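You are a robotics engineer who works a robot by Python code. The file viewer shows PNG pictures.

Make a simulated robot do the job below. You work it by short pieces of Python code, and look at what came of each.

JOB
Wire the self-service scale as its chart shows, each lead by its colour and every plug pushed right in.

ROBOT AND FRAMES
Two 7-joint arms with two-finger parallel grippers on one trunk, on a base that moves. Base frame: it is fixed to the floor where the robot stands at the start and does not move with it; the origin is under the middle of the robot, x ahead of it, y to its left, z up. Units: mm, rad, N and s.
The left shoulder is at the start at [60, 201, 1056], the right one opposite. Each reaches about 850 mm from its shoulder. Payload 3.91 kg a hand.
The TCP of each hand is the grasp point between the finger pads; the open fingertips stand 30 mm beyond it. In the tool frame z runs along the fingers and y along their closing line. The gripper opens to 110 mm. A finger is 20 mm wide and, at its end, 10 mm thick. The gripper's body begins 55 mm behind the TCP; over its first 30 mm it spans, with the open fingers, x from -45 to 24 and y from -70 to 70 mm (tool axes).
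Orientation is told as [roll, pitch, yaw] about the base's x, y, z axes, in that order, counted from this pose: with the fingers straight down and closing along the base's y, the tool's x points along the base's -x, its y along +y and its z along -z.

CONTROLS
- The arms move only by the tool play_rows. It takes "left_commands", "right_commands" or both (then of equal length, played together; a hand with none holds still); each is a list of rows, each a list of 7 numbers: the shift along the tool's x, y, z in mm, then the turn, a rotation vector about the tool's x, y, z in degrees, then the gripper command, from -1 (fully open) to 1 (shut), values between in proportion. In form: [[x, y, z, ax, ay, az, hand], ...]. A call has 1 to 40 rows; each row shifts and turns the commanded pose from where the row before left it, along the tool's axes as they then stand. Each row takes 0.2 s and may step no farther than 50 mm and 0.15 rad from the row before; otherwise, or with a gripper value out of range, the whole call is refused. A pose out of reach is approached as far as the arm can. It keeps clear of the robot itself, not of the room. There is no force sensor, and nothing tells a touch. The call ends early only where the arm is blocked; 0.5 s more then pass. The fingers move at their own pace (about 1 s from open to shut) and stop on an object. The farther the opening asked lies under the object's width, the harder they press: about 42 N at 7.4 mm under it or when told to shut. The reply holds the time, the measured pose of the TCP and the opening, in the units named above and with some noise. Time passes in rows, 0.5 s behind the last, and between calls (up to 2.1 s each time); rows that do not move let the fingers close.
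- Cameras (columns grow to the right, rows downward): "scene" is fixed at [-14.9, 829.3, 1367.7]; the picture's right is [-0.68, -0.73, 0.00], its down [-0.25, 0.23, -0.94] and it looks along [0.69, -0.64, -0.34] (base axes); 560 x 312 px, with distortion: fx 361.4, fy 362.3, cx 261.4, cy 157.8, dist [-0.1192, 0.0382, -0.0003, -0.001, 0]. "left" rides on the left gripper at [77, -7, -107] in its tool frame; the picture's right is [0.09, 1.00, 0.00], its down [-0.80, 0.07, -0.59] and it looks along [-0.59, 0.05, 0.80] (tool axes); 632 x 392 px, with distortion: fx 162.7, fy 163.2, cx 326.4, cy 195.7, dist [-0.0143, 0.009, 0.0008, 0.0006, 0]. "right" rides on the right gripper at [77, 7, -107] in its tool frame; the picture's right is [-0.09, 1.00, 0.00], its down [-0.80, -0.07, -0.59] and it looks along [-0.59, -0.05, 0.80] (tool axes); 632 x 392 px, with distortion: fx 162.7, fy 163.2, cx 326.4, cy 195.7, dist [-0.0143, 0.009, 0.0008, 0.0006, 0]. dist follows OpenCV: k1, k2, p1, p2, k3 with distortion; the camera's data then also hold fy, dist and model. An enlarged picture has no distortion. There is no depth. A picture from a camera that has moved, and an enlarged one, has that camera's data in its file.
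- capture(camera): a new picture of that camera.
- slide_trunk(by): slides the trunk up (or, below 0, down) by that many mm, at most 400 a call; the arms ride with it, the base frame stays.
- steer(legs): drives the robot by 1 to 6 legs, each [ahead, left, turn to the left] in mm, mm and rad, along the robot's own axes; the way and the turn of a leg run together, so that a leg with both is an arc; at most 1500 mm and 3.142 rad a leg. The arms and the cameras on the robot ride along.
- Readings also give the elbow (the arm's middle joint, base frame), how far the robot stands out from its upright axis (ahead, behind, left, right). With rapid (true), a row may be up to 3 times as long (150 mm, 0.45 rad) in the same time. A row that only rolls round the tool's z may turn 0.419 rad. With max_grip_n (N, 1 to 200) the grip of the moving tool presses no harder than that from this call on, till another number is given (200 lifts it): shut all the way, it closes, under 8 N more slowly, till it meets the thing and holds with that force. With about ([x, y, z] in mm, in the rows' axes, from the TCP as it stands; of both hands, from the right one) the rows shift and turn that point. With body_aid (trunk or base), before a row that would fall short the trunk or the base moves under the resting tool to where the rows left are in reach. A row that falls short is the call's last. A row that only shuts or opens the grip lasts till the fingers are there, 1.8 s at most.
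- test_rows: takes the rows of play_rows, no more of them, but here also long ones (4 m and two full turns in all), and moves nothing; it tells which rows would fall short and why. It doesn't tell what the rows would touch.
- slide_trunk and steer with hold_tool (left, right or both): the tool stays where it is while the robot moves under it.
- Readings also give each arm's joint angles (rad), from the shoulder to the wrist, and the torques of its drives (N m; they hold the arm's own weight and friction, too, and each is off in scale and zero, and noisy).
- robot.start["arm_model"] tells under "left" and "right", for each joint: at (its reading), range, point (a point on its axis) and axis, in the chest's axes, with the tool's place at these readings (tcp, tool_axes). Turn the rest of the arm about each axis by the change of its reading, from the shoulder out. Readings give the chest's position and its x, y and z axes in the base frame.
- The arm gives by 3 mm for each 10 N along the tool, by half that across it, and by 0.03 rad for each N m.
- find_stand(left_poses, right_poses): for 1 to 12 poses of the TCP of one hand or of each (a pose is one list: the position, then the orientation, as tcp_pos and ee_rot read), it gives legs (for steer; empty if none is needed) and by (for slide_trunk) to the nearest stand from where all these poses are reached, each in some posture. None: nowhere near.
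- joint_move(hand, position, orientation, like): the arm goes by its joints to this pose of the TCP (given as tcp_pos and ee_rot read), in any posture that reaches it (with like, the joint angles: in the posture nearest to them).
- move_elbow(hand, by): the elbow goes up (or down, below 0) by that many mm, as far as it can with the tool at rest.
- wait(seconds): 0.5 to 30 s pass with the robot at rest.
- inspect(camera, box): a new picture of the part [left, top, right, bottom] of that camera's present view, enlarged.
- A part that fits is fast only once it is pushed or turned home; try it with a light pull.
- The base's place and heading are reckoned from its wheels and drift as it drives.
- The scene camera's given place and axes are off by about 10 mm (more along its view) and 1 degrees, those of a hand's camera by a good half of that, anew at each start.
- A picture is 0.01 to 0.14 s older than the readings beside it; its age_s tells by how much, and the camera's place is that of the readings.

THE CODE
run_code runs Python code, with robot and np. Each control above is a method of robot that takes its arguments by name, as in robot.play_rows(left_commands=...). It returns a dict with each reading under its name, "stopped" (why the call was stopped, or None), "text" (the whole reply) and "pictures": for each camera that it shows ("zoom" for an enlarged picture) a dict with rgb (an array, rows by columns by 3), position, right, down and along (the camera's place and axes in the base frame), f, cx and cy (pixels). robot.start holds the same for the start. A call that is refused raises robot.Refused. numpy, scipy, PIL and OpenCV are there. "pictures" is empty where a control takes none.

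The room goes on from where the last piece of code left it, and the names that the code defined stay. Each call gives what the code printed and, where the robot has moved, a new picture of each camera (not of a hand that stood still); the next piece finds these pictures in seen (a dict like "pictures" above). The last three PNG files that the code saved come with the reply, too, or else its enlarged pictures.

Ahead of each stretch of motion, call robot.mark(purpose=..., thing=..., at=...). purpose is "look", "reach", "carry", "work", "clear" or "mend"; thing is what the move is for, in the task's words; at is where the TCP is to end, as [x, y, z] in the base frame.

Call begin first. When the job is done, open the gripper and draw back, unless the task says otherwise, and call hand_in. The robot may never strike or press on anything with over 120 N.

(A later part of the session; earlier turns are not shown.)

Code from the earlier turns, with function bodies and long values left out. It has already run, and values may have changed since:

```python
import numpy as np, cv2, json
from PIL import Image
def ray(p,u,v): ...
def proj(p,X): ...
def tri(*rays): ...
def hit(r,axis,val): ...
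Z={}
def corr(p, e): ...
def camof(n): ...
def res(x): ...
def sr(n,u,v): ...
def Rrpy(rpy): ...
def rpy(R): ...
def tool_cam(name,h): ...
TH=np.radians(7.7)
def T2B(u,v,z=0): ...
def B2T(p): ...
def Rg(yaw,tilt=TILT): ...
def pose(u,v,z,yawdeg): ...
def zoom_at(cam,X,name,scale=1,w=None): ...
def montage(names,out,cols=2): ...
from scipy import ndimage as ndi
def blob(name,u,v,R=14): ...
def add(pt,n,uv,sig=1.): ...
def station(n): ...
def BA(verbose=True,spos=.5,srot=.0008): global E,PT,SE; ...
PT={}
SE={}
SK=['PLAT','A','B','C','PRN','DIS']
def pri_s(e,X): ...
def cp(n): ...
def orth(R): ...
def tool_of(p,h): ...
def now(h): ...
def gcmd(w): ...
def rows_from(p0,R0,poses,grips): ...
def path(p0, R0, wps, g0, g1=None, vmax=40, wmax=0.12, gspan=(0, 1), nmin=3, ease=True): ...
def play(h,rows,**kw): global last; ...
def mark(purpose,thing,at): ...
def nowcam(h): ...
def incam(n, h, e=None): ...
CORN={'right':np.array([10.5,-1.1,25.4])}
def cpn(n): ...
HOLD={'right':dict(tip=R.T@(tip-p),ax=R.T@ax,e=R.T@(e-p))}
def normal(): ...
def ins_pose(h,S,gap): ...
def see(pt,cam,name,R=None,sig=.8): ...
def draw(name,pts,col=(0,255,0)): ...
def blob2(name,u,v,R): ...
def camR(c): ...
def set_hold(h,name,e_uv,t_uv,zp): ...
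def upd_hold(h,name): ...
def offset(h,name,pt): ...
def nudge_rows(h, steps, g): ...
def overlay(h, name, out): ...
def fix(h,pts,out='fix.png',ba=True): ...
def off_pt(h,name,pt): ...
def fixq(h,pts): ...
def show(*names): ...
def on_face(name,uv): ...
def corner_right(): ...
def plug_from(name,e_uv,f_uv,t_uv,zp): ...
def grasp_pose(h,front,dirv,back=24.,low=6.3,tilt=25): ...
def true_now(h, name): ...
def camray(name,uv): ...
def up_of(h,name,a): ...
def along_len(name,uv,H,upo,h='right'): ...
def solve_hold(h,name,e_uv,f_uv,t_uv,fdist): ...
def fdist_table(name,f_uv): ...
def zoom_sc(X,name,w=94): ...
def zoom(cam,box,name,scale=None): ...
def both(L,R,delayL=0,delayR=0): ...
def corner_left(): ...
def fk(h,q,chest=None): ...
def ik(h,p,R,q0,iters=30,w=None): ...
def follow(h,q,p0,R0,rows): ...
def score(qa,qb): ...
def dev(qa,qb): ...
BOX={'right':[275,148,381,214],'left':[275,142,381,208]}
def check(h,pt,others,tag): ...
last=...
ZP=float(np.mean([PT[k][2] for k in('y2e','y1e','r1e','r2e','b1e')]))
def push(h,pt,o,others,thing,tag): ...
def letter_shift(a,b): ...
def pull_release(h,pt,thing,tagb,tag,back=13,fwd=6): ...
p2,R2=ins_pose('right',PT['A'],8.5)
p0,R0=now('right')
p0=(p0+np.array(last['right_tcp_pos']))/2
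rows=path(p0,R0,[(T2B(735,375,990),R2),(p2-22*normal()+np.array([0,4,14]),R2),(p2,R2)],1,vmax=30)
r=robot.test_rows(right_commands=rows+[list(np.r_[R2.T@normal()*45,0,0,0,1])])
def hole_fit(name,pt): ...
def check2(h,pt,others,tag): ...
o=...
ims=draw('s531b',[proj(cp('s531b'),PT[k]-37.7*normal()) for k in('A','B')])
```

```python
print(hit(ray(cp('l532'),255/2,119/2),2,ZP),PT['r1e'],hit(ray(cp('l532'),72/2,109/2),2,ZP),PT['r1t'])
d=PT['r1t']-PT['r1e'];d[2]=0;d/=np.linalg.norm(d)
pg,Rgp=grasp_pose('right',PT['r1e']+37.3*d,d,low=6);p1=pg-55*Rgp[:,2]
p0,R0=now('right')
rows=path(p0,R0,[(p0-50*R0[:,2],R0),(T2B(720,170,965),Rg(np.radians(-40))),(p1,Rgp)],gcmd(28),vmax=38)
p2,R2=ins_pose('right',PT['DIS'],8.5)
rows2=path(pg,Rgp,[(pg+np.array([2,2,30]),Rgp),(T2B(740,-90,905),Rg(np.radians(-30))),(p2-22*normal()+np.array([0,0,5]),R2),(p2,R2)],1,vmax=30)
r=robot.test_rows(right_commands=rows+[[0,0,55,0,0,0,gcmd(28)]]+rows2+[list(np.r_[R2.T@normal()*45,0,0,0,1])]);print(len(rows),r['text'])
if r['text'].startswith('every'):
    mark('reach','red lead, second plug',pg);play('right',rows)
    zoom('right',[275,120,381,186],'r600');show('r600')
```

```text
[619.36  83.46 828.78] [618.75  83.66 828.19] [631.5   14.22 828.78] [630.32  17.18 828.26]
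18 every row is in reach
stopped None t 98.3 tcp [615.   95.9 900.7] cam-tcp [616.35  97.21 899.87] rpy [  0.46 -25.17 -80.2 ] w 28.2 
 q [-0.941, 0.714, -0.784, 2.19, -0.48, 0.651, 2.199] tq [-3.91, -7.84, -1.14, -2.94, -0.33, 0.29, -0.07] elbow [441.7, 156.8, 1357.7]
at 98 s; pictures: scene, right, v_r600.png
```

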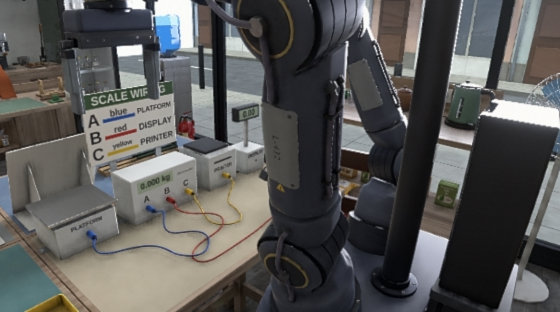

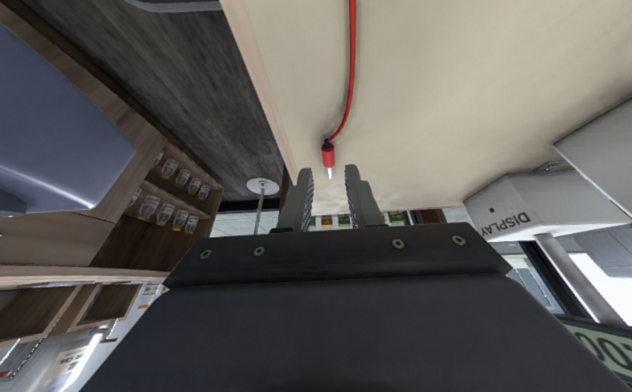

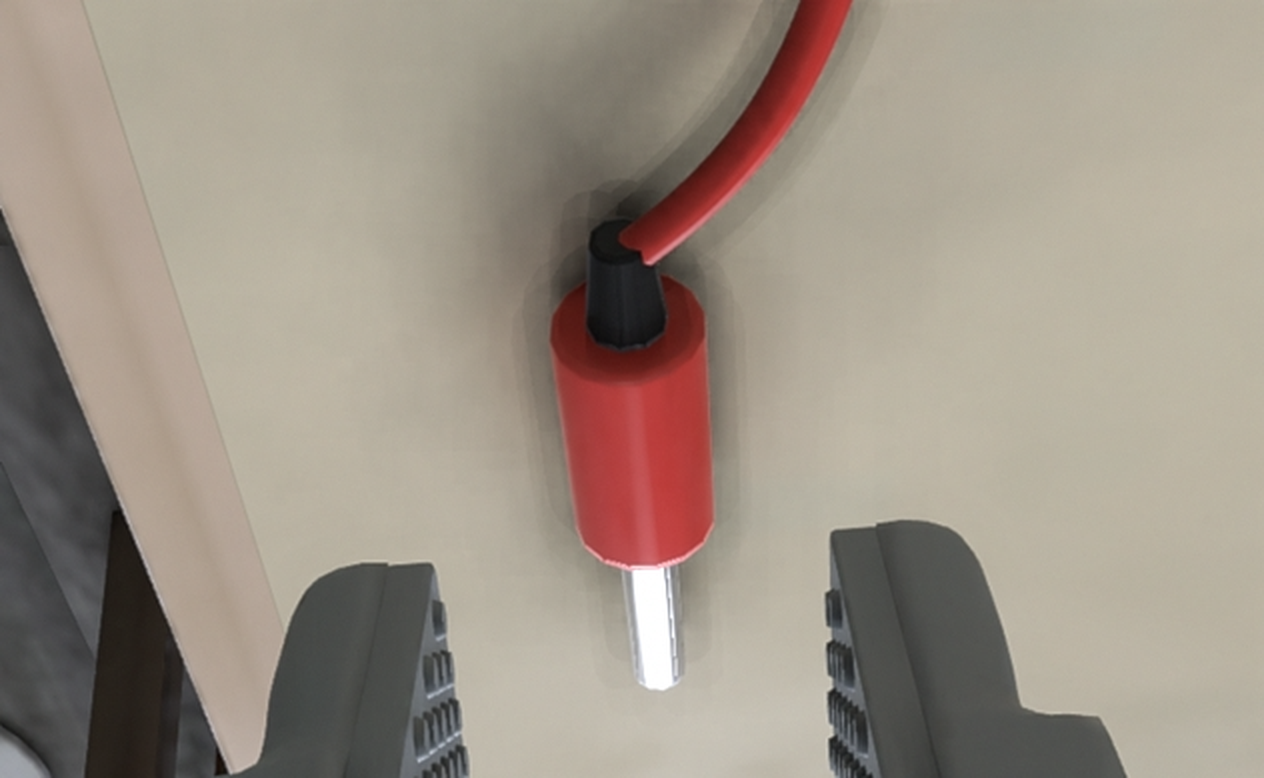

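```python
add('r1e','r600',(615/2,242/2),1.2);nm=fix('right',['DIS']);print(SE[station('r600')])
ZP=float(np.mean([PT[k][2] for k in('y2e','y1e','r1e','r2e','b1e')]));CORN['right']=corner_right();print(ZP,CORN)
e,f,t=plug_from('r600',(615/2,242/2),(647/2,569/2),(658/2,682/2),ZP);print(PT['r1e'],PT['r1t'])
pg,Rgp=grasp_pose('right',f,t-e,low=6.0);p0,R0=true_now('right','r600');print(R0.T@(pg-p0),np.degrees(rpy(Rgp)))
assert abs(np.linalg.norm(t-e)-68)<1.5 and np.abs((R0.T@(pg-p0))[:2]).max()<5
mark('reach','red lead, second plug',pg)
play('right',path(p0,R0,[(pg,Rgp)],gcmd(28),vmax=22)+[[0,0,0,0,0,0,gcmd(28)],[0,0,0,0,0,0,1]])
zoom('right',BOX['right'],'r610');show('r610')
```

```text
DIS d px [ 4.18 -1.92] 575
[-0.26  0.51  0.52 -0.   -0.   -0.  ]
828.1642402186766 {'right': array([ 9.03,  0.21, 29.27]), 'left': array([10.31,  0.68, 28.48])}
e [618.83  83.82 828.16] f [625.37  47.31 835.66] t [630.54  16.58 828.16] lens 37.083423710623826 68.2481773988935
[618.84  83.75 828.14] [630.42  17.26 828.21]
[ 0.48  0.11 52.33] [  0.   -25.   -80.12]
stopped None t 100.4 tcp [619.2  75.7 854.8] cam-tcp [620.31  75.44 853.62] rpy [ -0.27 -24.86 -80.32] w 13.5 
 q [-0.817, 0.855, -0.771, 2.201, -0.485, 0.468, 2.197] tq [-3.76, -8.74, -1.12, -2.13, -0.17, 0.19, -0.05] elbow [488.3, 182.5, 1327.8]
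at 100 s; pictures: scene, right, fix.png, v_r610.png
```

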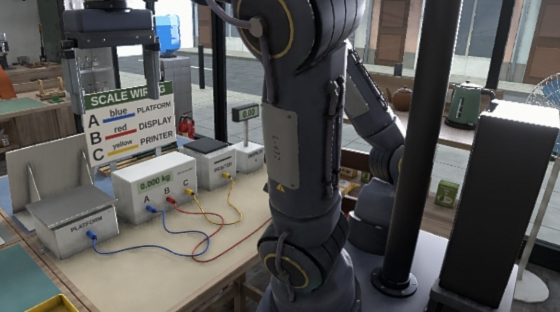

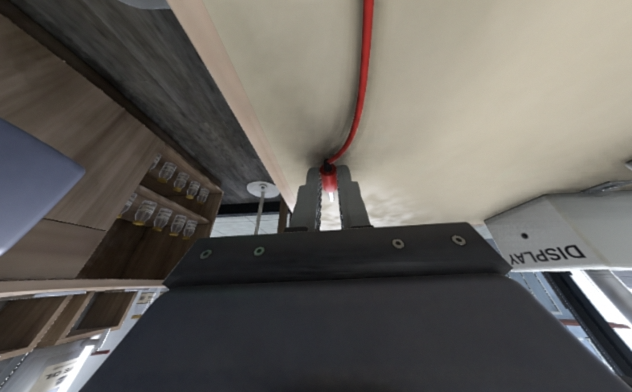

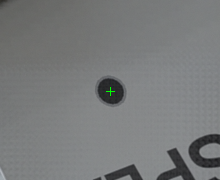

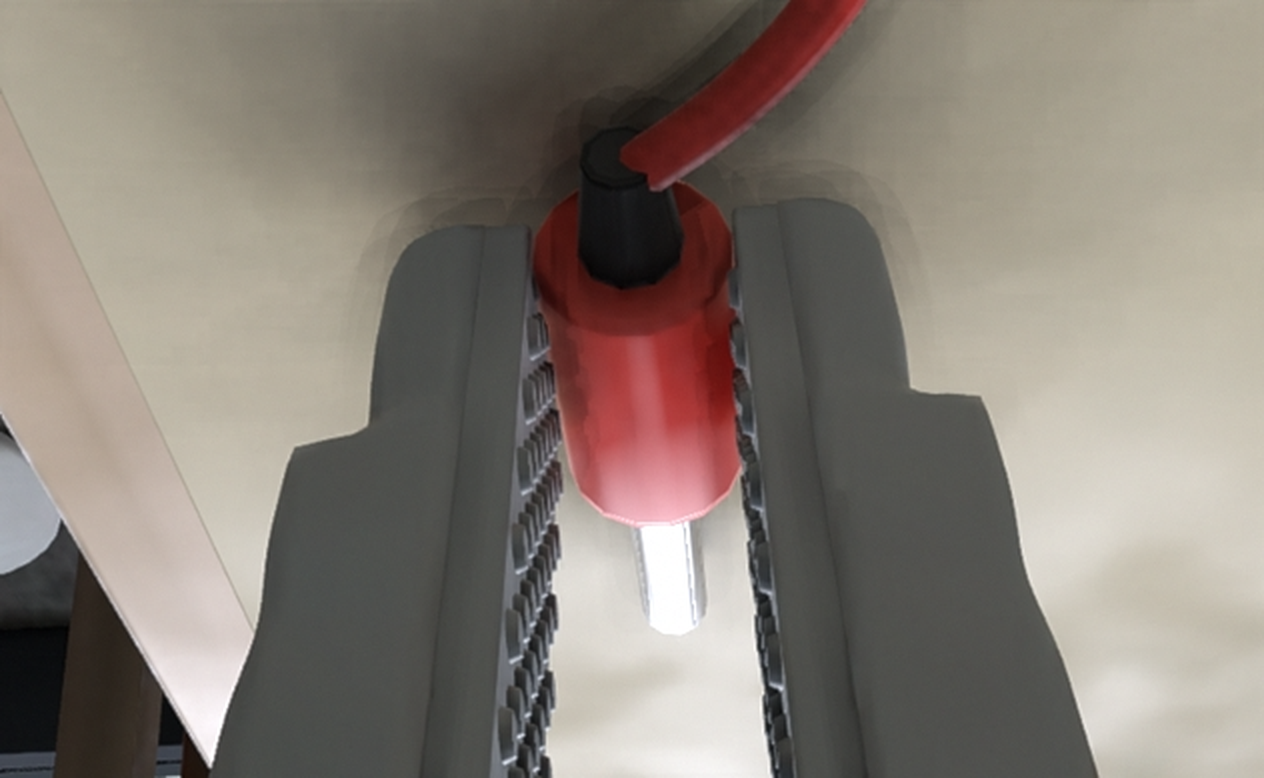

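```python
nm=fix('right',['DIS']);fd=fdist_table('r610',(327.5,263.5));print(fd,fdist_table('r510',(325.5,270.5)),fdist_table('r410',(326,268.5)),np.degrees(rpy(true_now('right','r610')[1])))
solve_hold('right','r610',(616/2,158/2),(655/2,527/2),(676/2,635/2),float(np.clip((fd-1+157.5)/2,156,159)))
p2,R2=ins_pose('right',PT['DIS'],8.5);p0,R0=now('right')
rows=path(p0,R0,[(p0+np.array([2,2,30]),R0),(T2B(740,-90,905),Rg(np.radians(-30))),(p2-22*normal()+np.array([0,0,5]),R2),(p2,R2)],1,vmax=30)
r=robot.test_rows(right_commands=rows+[list(np.r_[R2.T@normal()*45,0,0,0,1])]);print(len(rows),r['text'])
if r['text'].startswith('every'):
    mark('carry','red lead, plug for DISPLAY',p2);play('right',rows)
    o=check2('right','DIS',[],'620')
```

```text
DIS d px [-6.13 -2.83] 852
159.82948353186504 156.99881094161282 157.3351976800139 [ -0.25 -24.88 -80.31]
res [-0.11 -0.64  0.63  1.42 -0.15 -0.75  0.22] tip [-42.85   0.41  47.64] e [18.68 -0.12 18.7 ] pitch 25.192648342369154 yaw 0.4475795624349303
18 every row is in reach
stopped None t 104.9 tcp [840.5 -28.  887.7] cam-tcp [840.46 -29.05 888.42] rpy [ -0.22 -25.46   7.71] w 13.5 
 q [0.436, 0.621, 0.14, 1.667, -0.656, 0.386, 0.134] tq [-5.14, -14.95, 3.4, -4.02, -0.08, -0.5, -0.02] elbow [528.6, -85.9, 1287.8]
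hole fit (np.float64(53.92584642726287), 3.8, np.float64(-8.0), np.float64(1.0))
axis off (left,up) deg [0.25 0.26]
gap,left,up [ 9.32 -1.24 -1.38] station [ 1.07 -0.14 -0.02]
at 105 s; pictures: scene, right, ov.png, sv.png, v_r620.png
```

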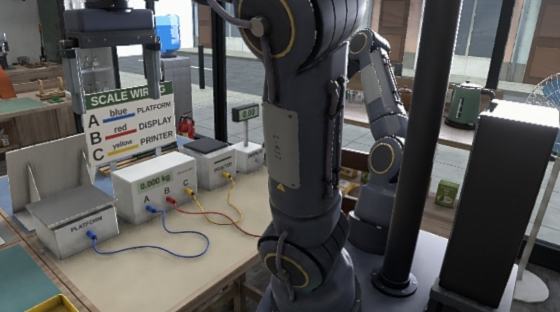

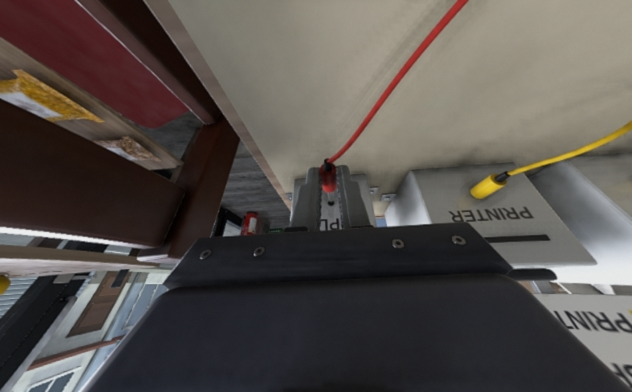

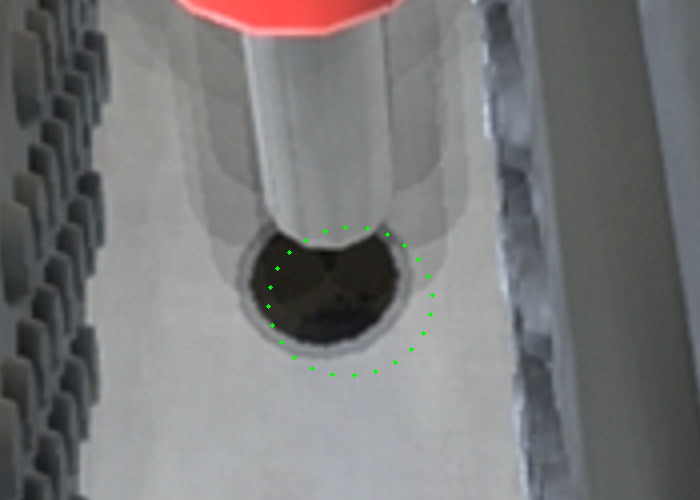

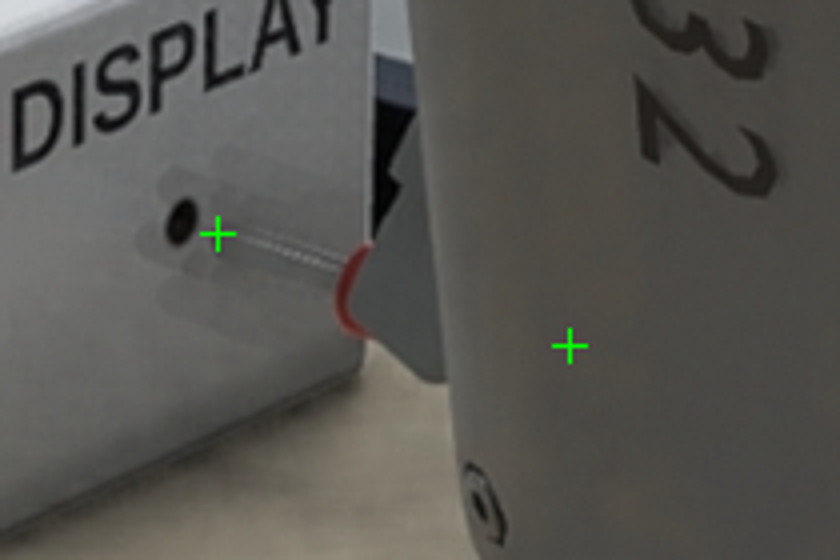

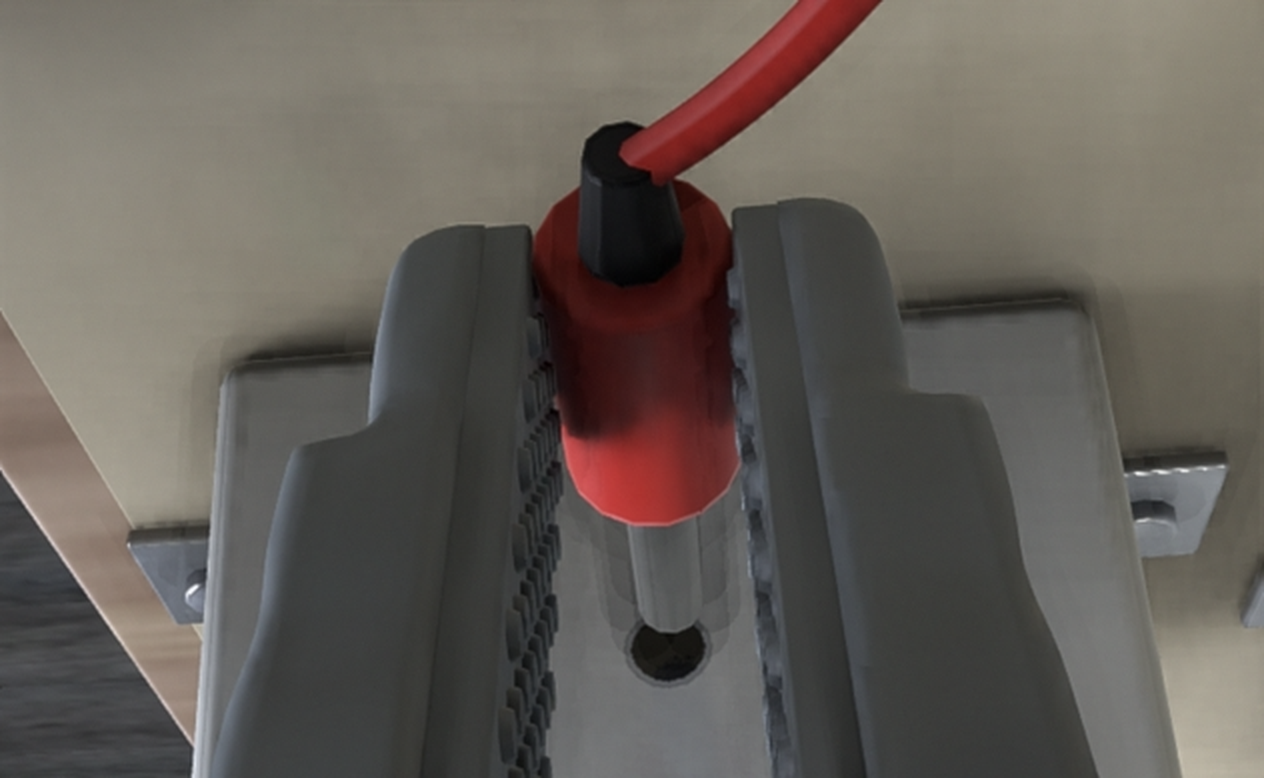

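```python
solve_hold('right','r620',(617/2,153/2),(652/2,526/2),(671/2,633/2),158.2)
o=off_pt('right','r620','DIS');print(o)
assert np.abs(o[1:]).max()<2
push('right','DIS',o,[],'red lead, plug into DISPLAY','621')
ims=draw('s621b',[proj(cp('s621b'),PT['DIS']-a*normal()) for a in(0,37.7)]);Image.fromarray(ims[60:220,200:450]).resize((1000,640),Image.BICUBIC).save('sv.png')
```

```text
res [-0.1  -0.3   0.64  0.67 -0.16 -0.35  0.1 ] tip [-42.64  -0.01  48.06] e [18.96  0.01 19.26] pitch 25.056355125624044 yaw -0.022468886307766712
axis off (left,up) deg [-0.23  0.4 ]
[ 9.42 -0.76 -1.27]
stopped None t 106.3 tcp [858.4 -26.3 888.2] cam-tcp [859.21 -25.99 887.41] rpy [ -0.11 -25.41   7.54] w 13.5 
 q [0.424, 0.663, 0.147, 1.593, -0.648, 0.419, 0.127] tq [-5.62, -13.57, 4.09, -3.97, 0.07, -0.74, -0.11] elbow [537.0, -84.6, 1277.8]
axis off (left,up) deg [-0.37  0.36]
started [-9.55 -0.02 -0.29] dtq -0.24
stopped None t 107.8 tcp [879.  -25.1 888.5] cam-tcp [879.5  -24.16 889.19] rpy [ -0.24 -23.65   7.76] w 13.5 
 q [0.415, 0.728, 0.171, 1.47, -0.621, 0.52, 0.094] tq [-9.04, -15.16, 7.07, -11.17, -0.25, -4.97, -0.04] elbow [555.0, -80.2, 1261.9]
axis off (left,up) deg [-0.2  -1.41]
pressed [-29.1    0.81  -0.26] dtq -4.47
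at 108 s; pictures: scene, right, chk.png, sv.png
```

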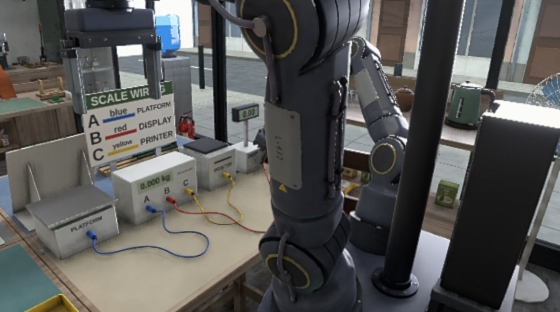

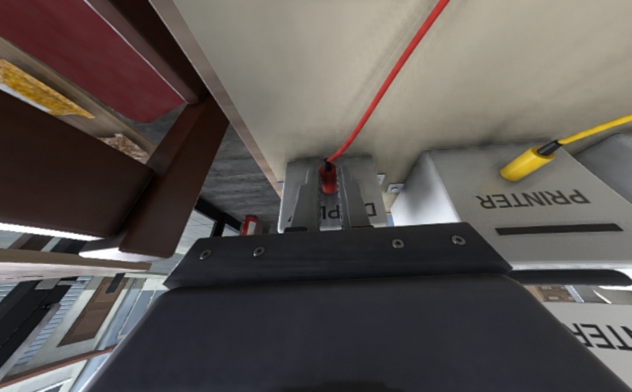

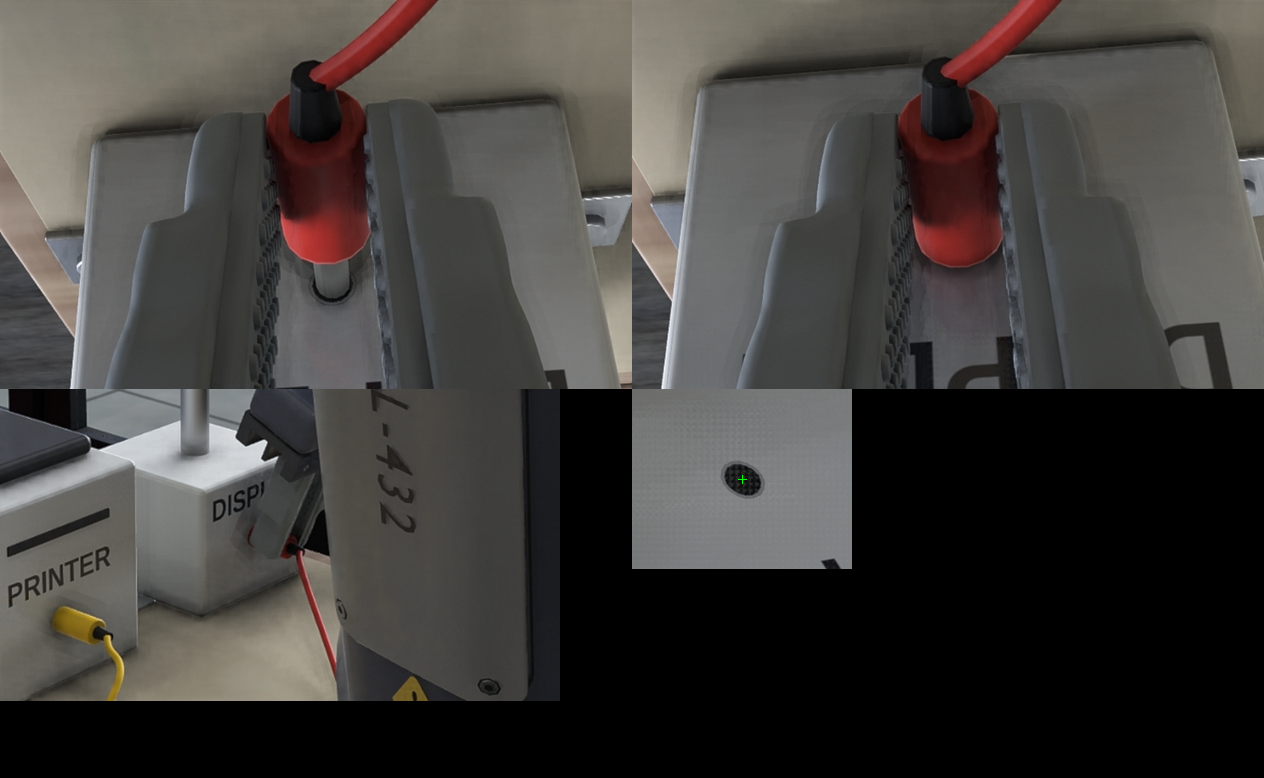

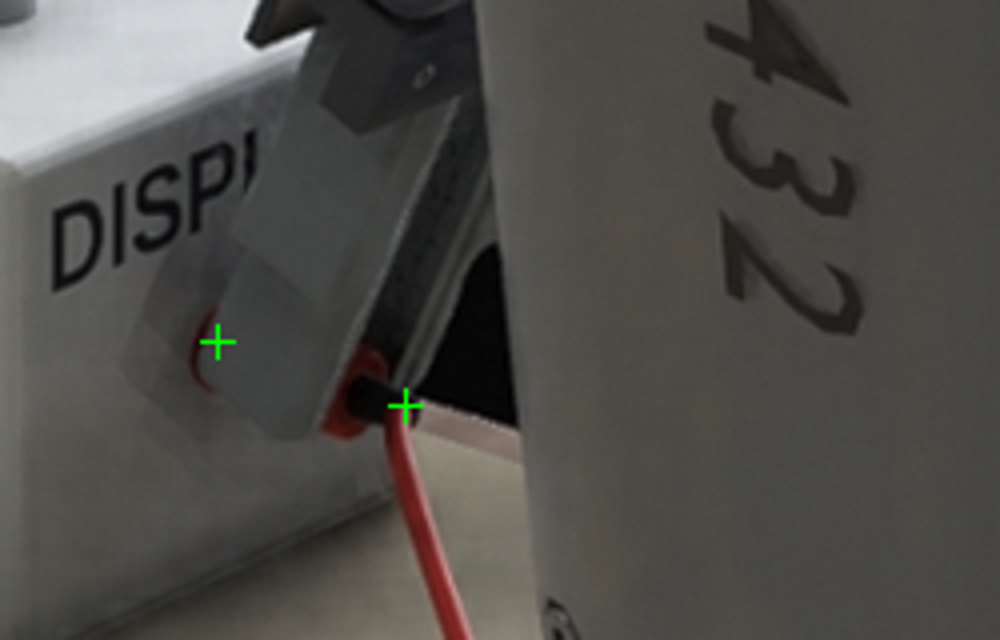

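```python
ok=pull_release('right','DIS','red lead, plug in DISPLAY','621','622',back=15,fwd=6.5)
print(ok)
```

```text
stopped None t 108.8 tcp [878.1 -24.4 887.6] cam-tcp [879.1  -23.04 886.03] rpy [ -0.2  -25.52   7.79] w 13.5 
 q [0.417, 0.707, 0.159, 1.515, -0.632, 0.457, 0.106] tq [-3.93, -14.24, 2.85, -1.94, 0.09, 0.27, -0.06] elbow [548.6, -80.9, 1264.1]
letter shift (np.int64(0), np.int64(-2), 0.99)
stopped None t 110.1 tcp [882.4 -23.6 886. ] cam-tcp [883.21 -24.08 885.13] rpy [  0.16 -25.49   7.74] w 28.5 
 q [0.424, 0.721, 0.169, 1.494, -0.623, 0.466, 0.094] tq [-5.77, -16.54, 3.03, -3.99, -0.16, -0.53, 0.04] elbow [552.2, -86.4, 1260.1]
True
at 110 s; pictures: scene, right, chk.png
```

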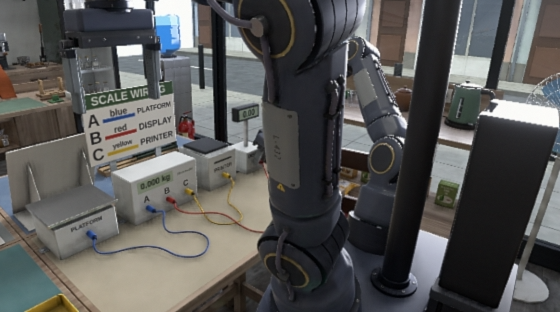

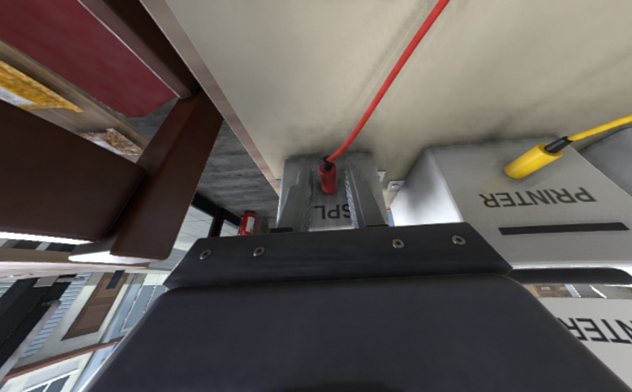

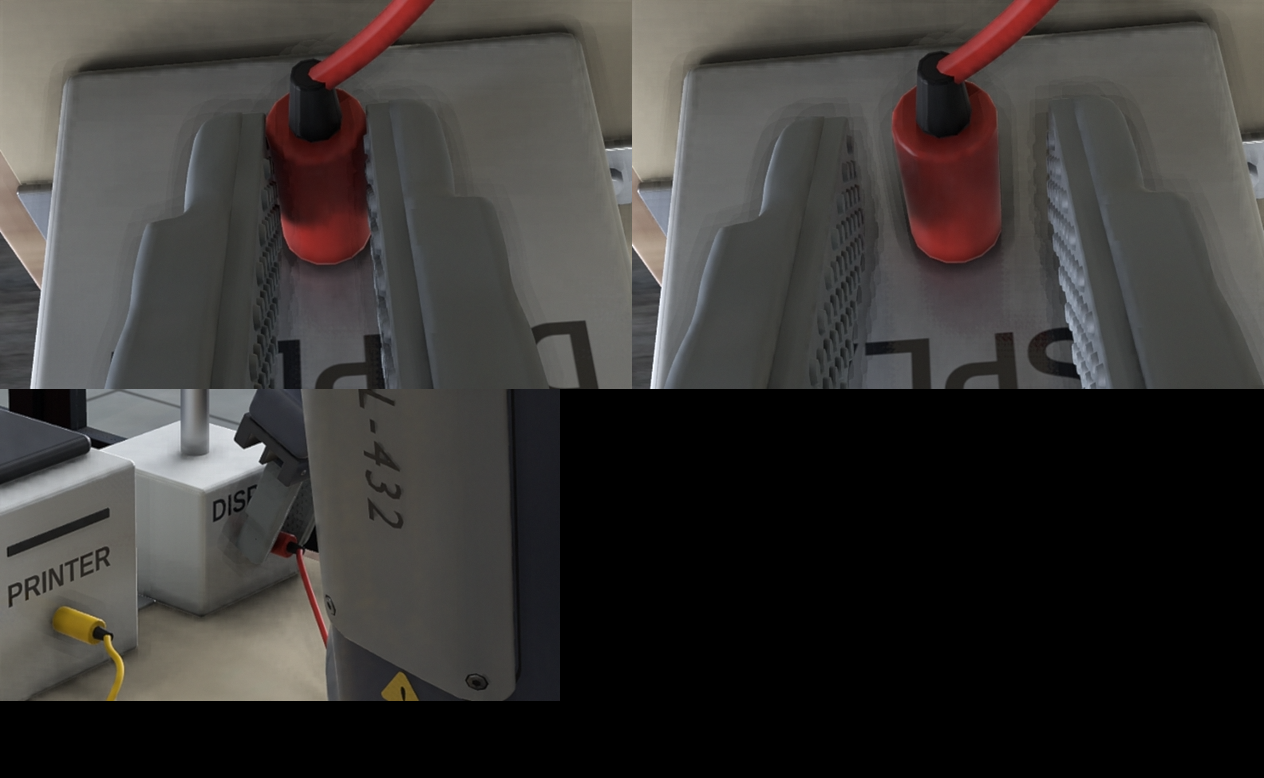

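```python
p0,R0=now('right');pk=T2B(690,-90,1120);Rk=Rg(TH,np.radians(10))
rows=path(p0,R0,[(p0-55*R0[:,2],R0),(pk,Rk)],gcmd(28),-1,gspan=(.35,1),vmax=40)
r=robot.test_rows(right_commands=rows);print(r['text'])
if r['text'].startswith('every'):
    mark('clear','red lead, plug in DISPLAY',pk);play('right',rows)
    tiles=[]
    for k in SK:
        zoom_sc(PT[k]-18*normal(),'sf'+k,w=48);im=draw('sf'+k,[proj(cp('sf'+k),PT[k]-37.7*normal())]);tiles.append(im[:, 70:490])
    montage(tiles,'fin1.png',cols=3)
    tiles=[]
    for k,h in zip(SK,['left','left','right','right','right','right']):
        zoom_at(h,PT[k]-18*normal(),h[0]+'f'+k,w=64);tiles.append(Z[h[0]+'f'+k]['rgb'][:,106:526])
    montage(tiles,'fin2.png',cols=3)
    zoom('scene',[20,80,300,280],'sfall');show('sfall')
```

```text
every row is in reach
stopped None t 112.5 tcp [ 695.5    5.  1121.8] cam-tcp [ 695.15    5.44 1122.62] rpy [ -0.1  -10.19   7.38] w 109.8 
 q [0.36, 0.038, 0.353, 1.693, -0.379, 1.243, 0.061] tq [-2.96, -7.55, 2.64, -5.64, -0.01, -0.12, 0.01] elbow [355.0, -57.8, 1371.5]
at 113 s; pictures: scene, right, fin1.png, fin2.png, v_sfall.png
```

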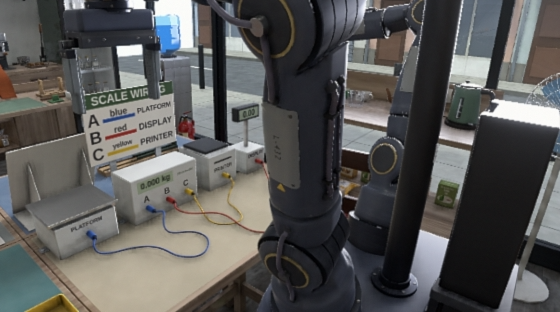

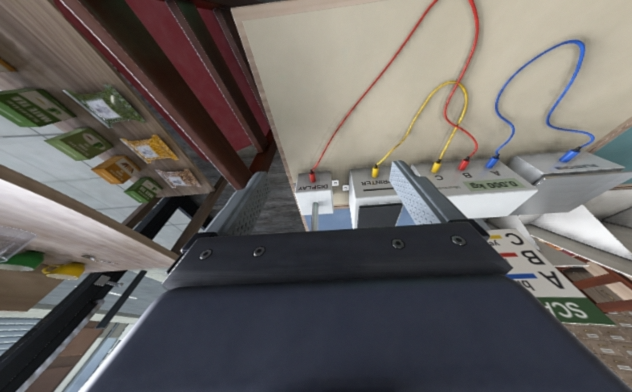

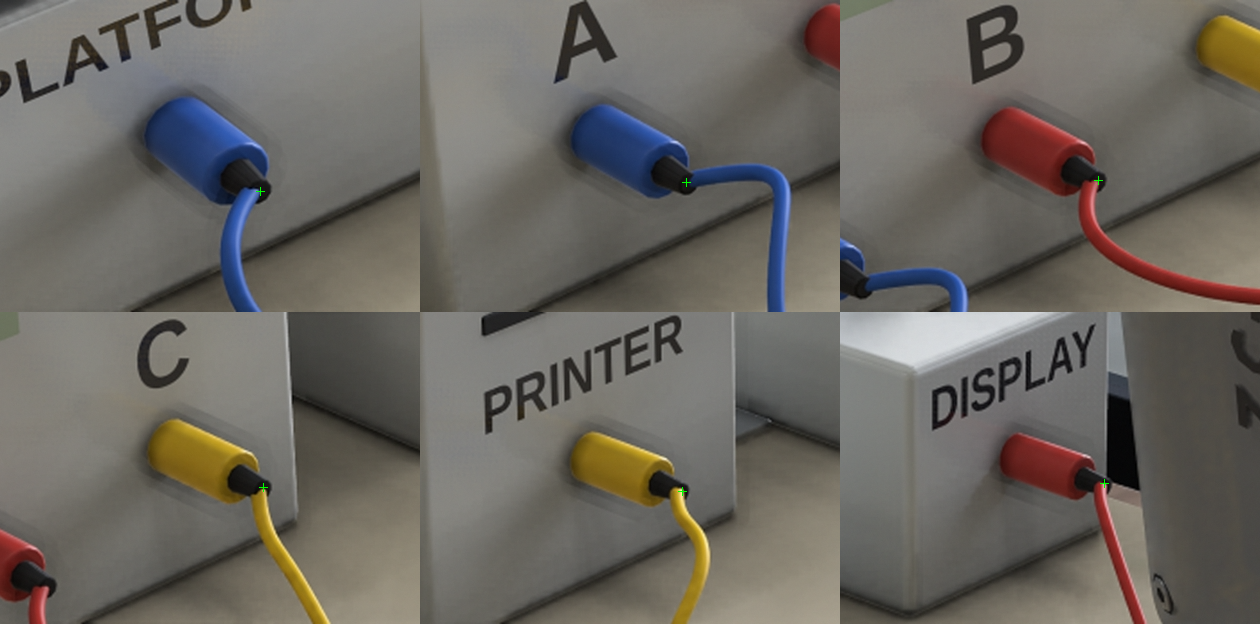

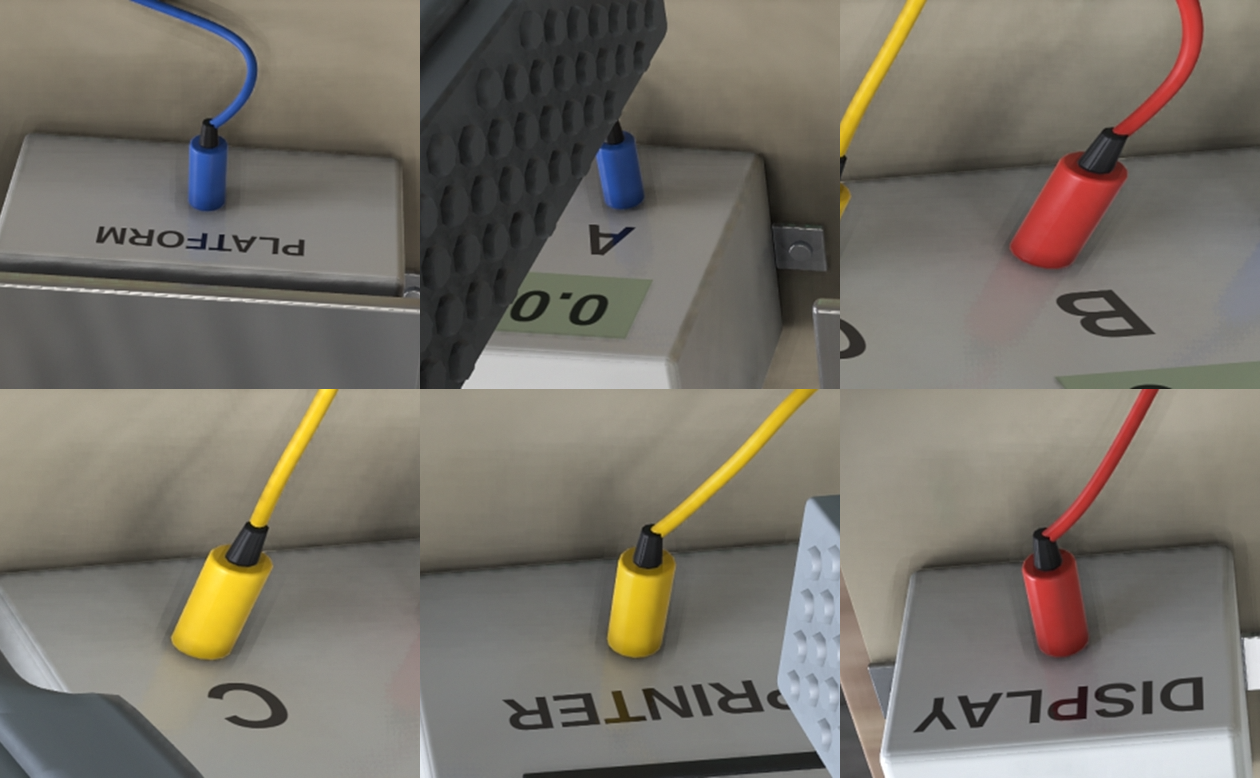

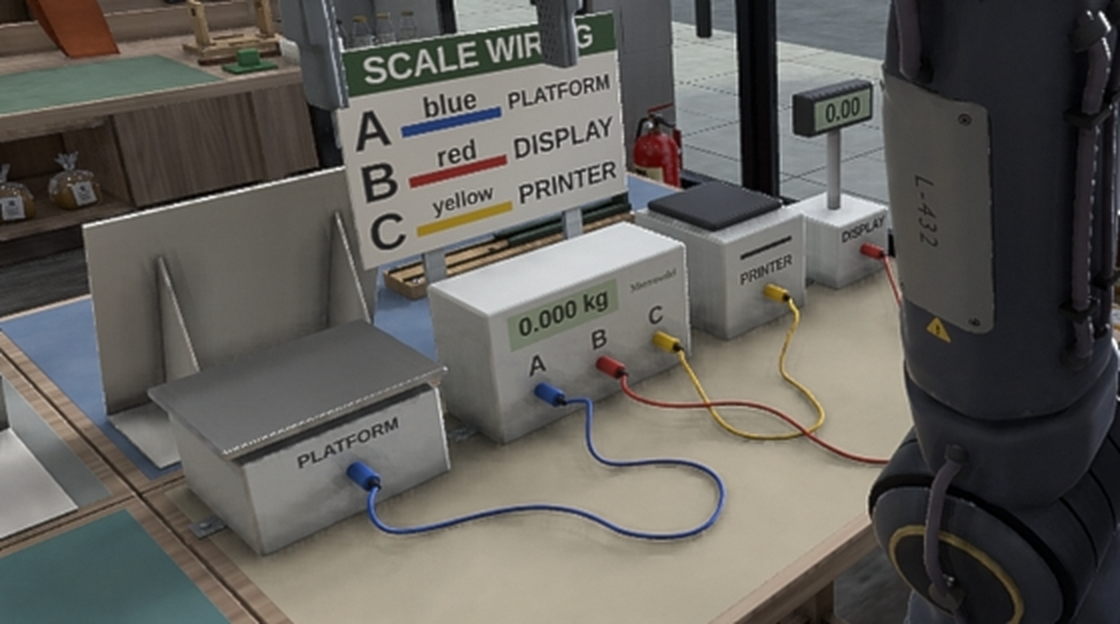

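Request:
hand_in()

```text
Handed in.
```

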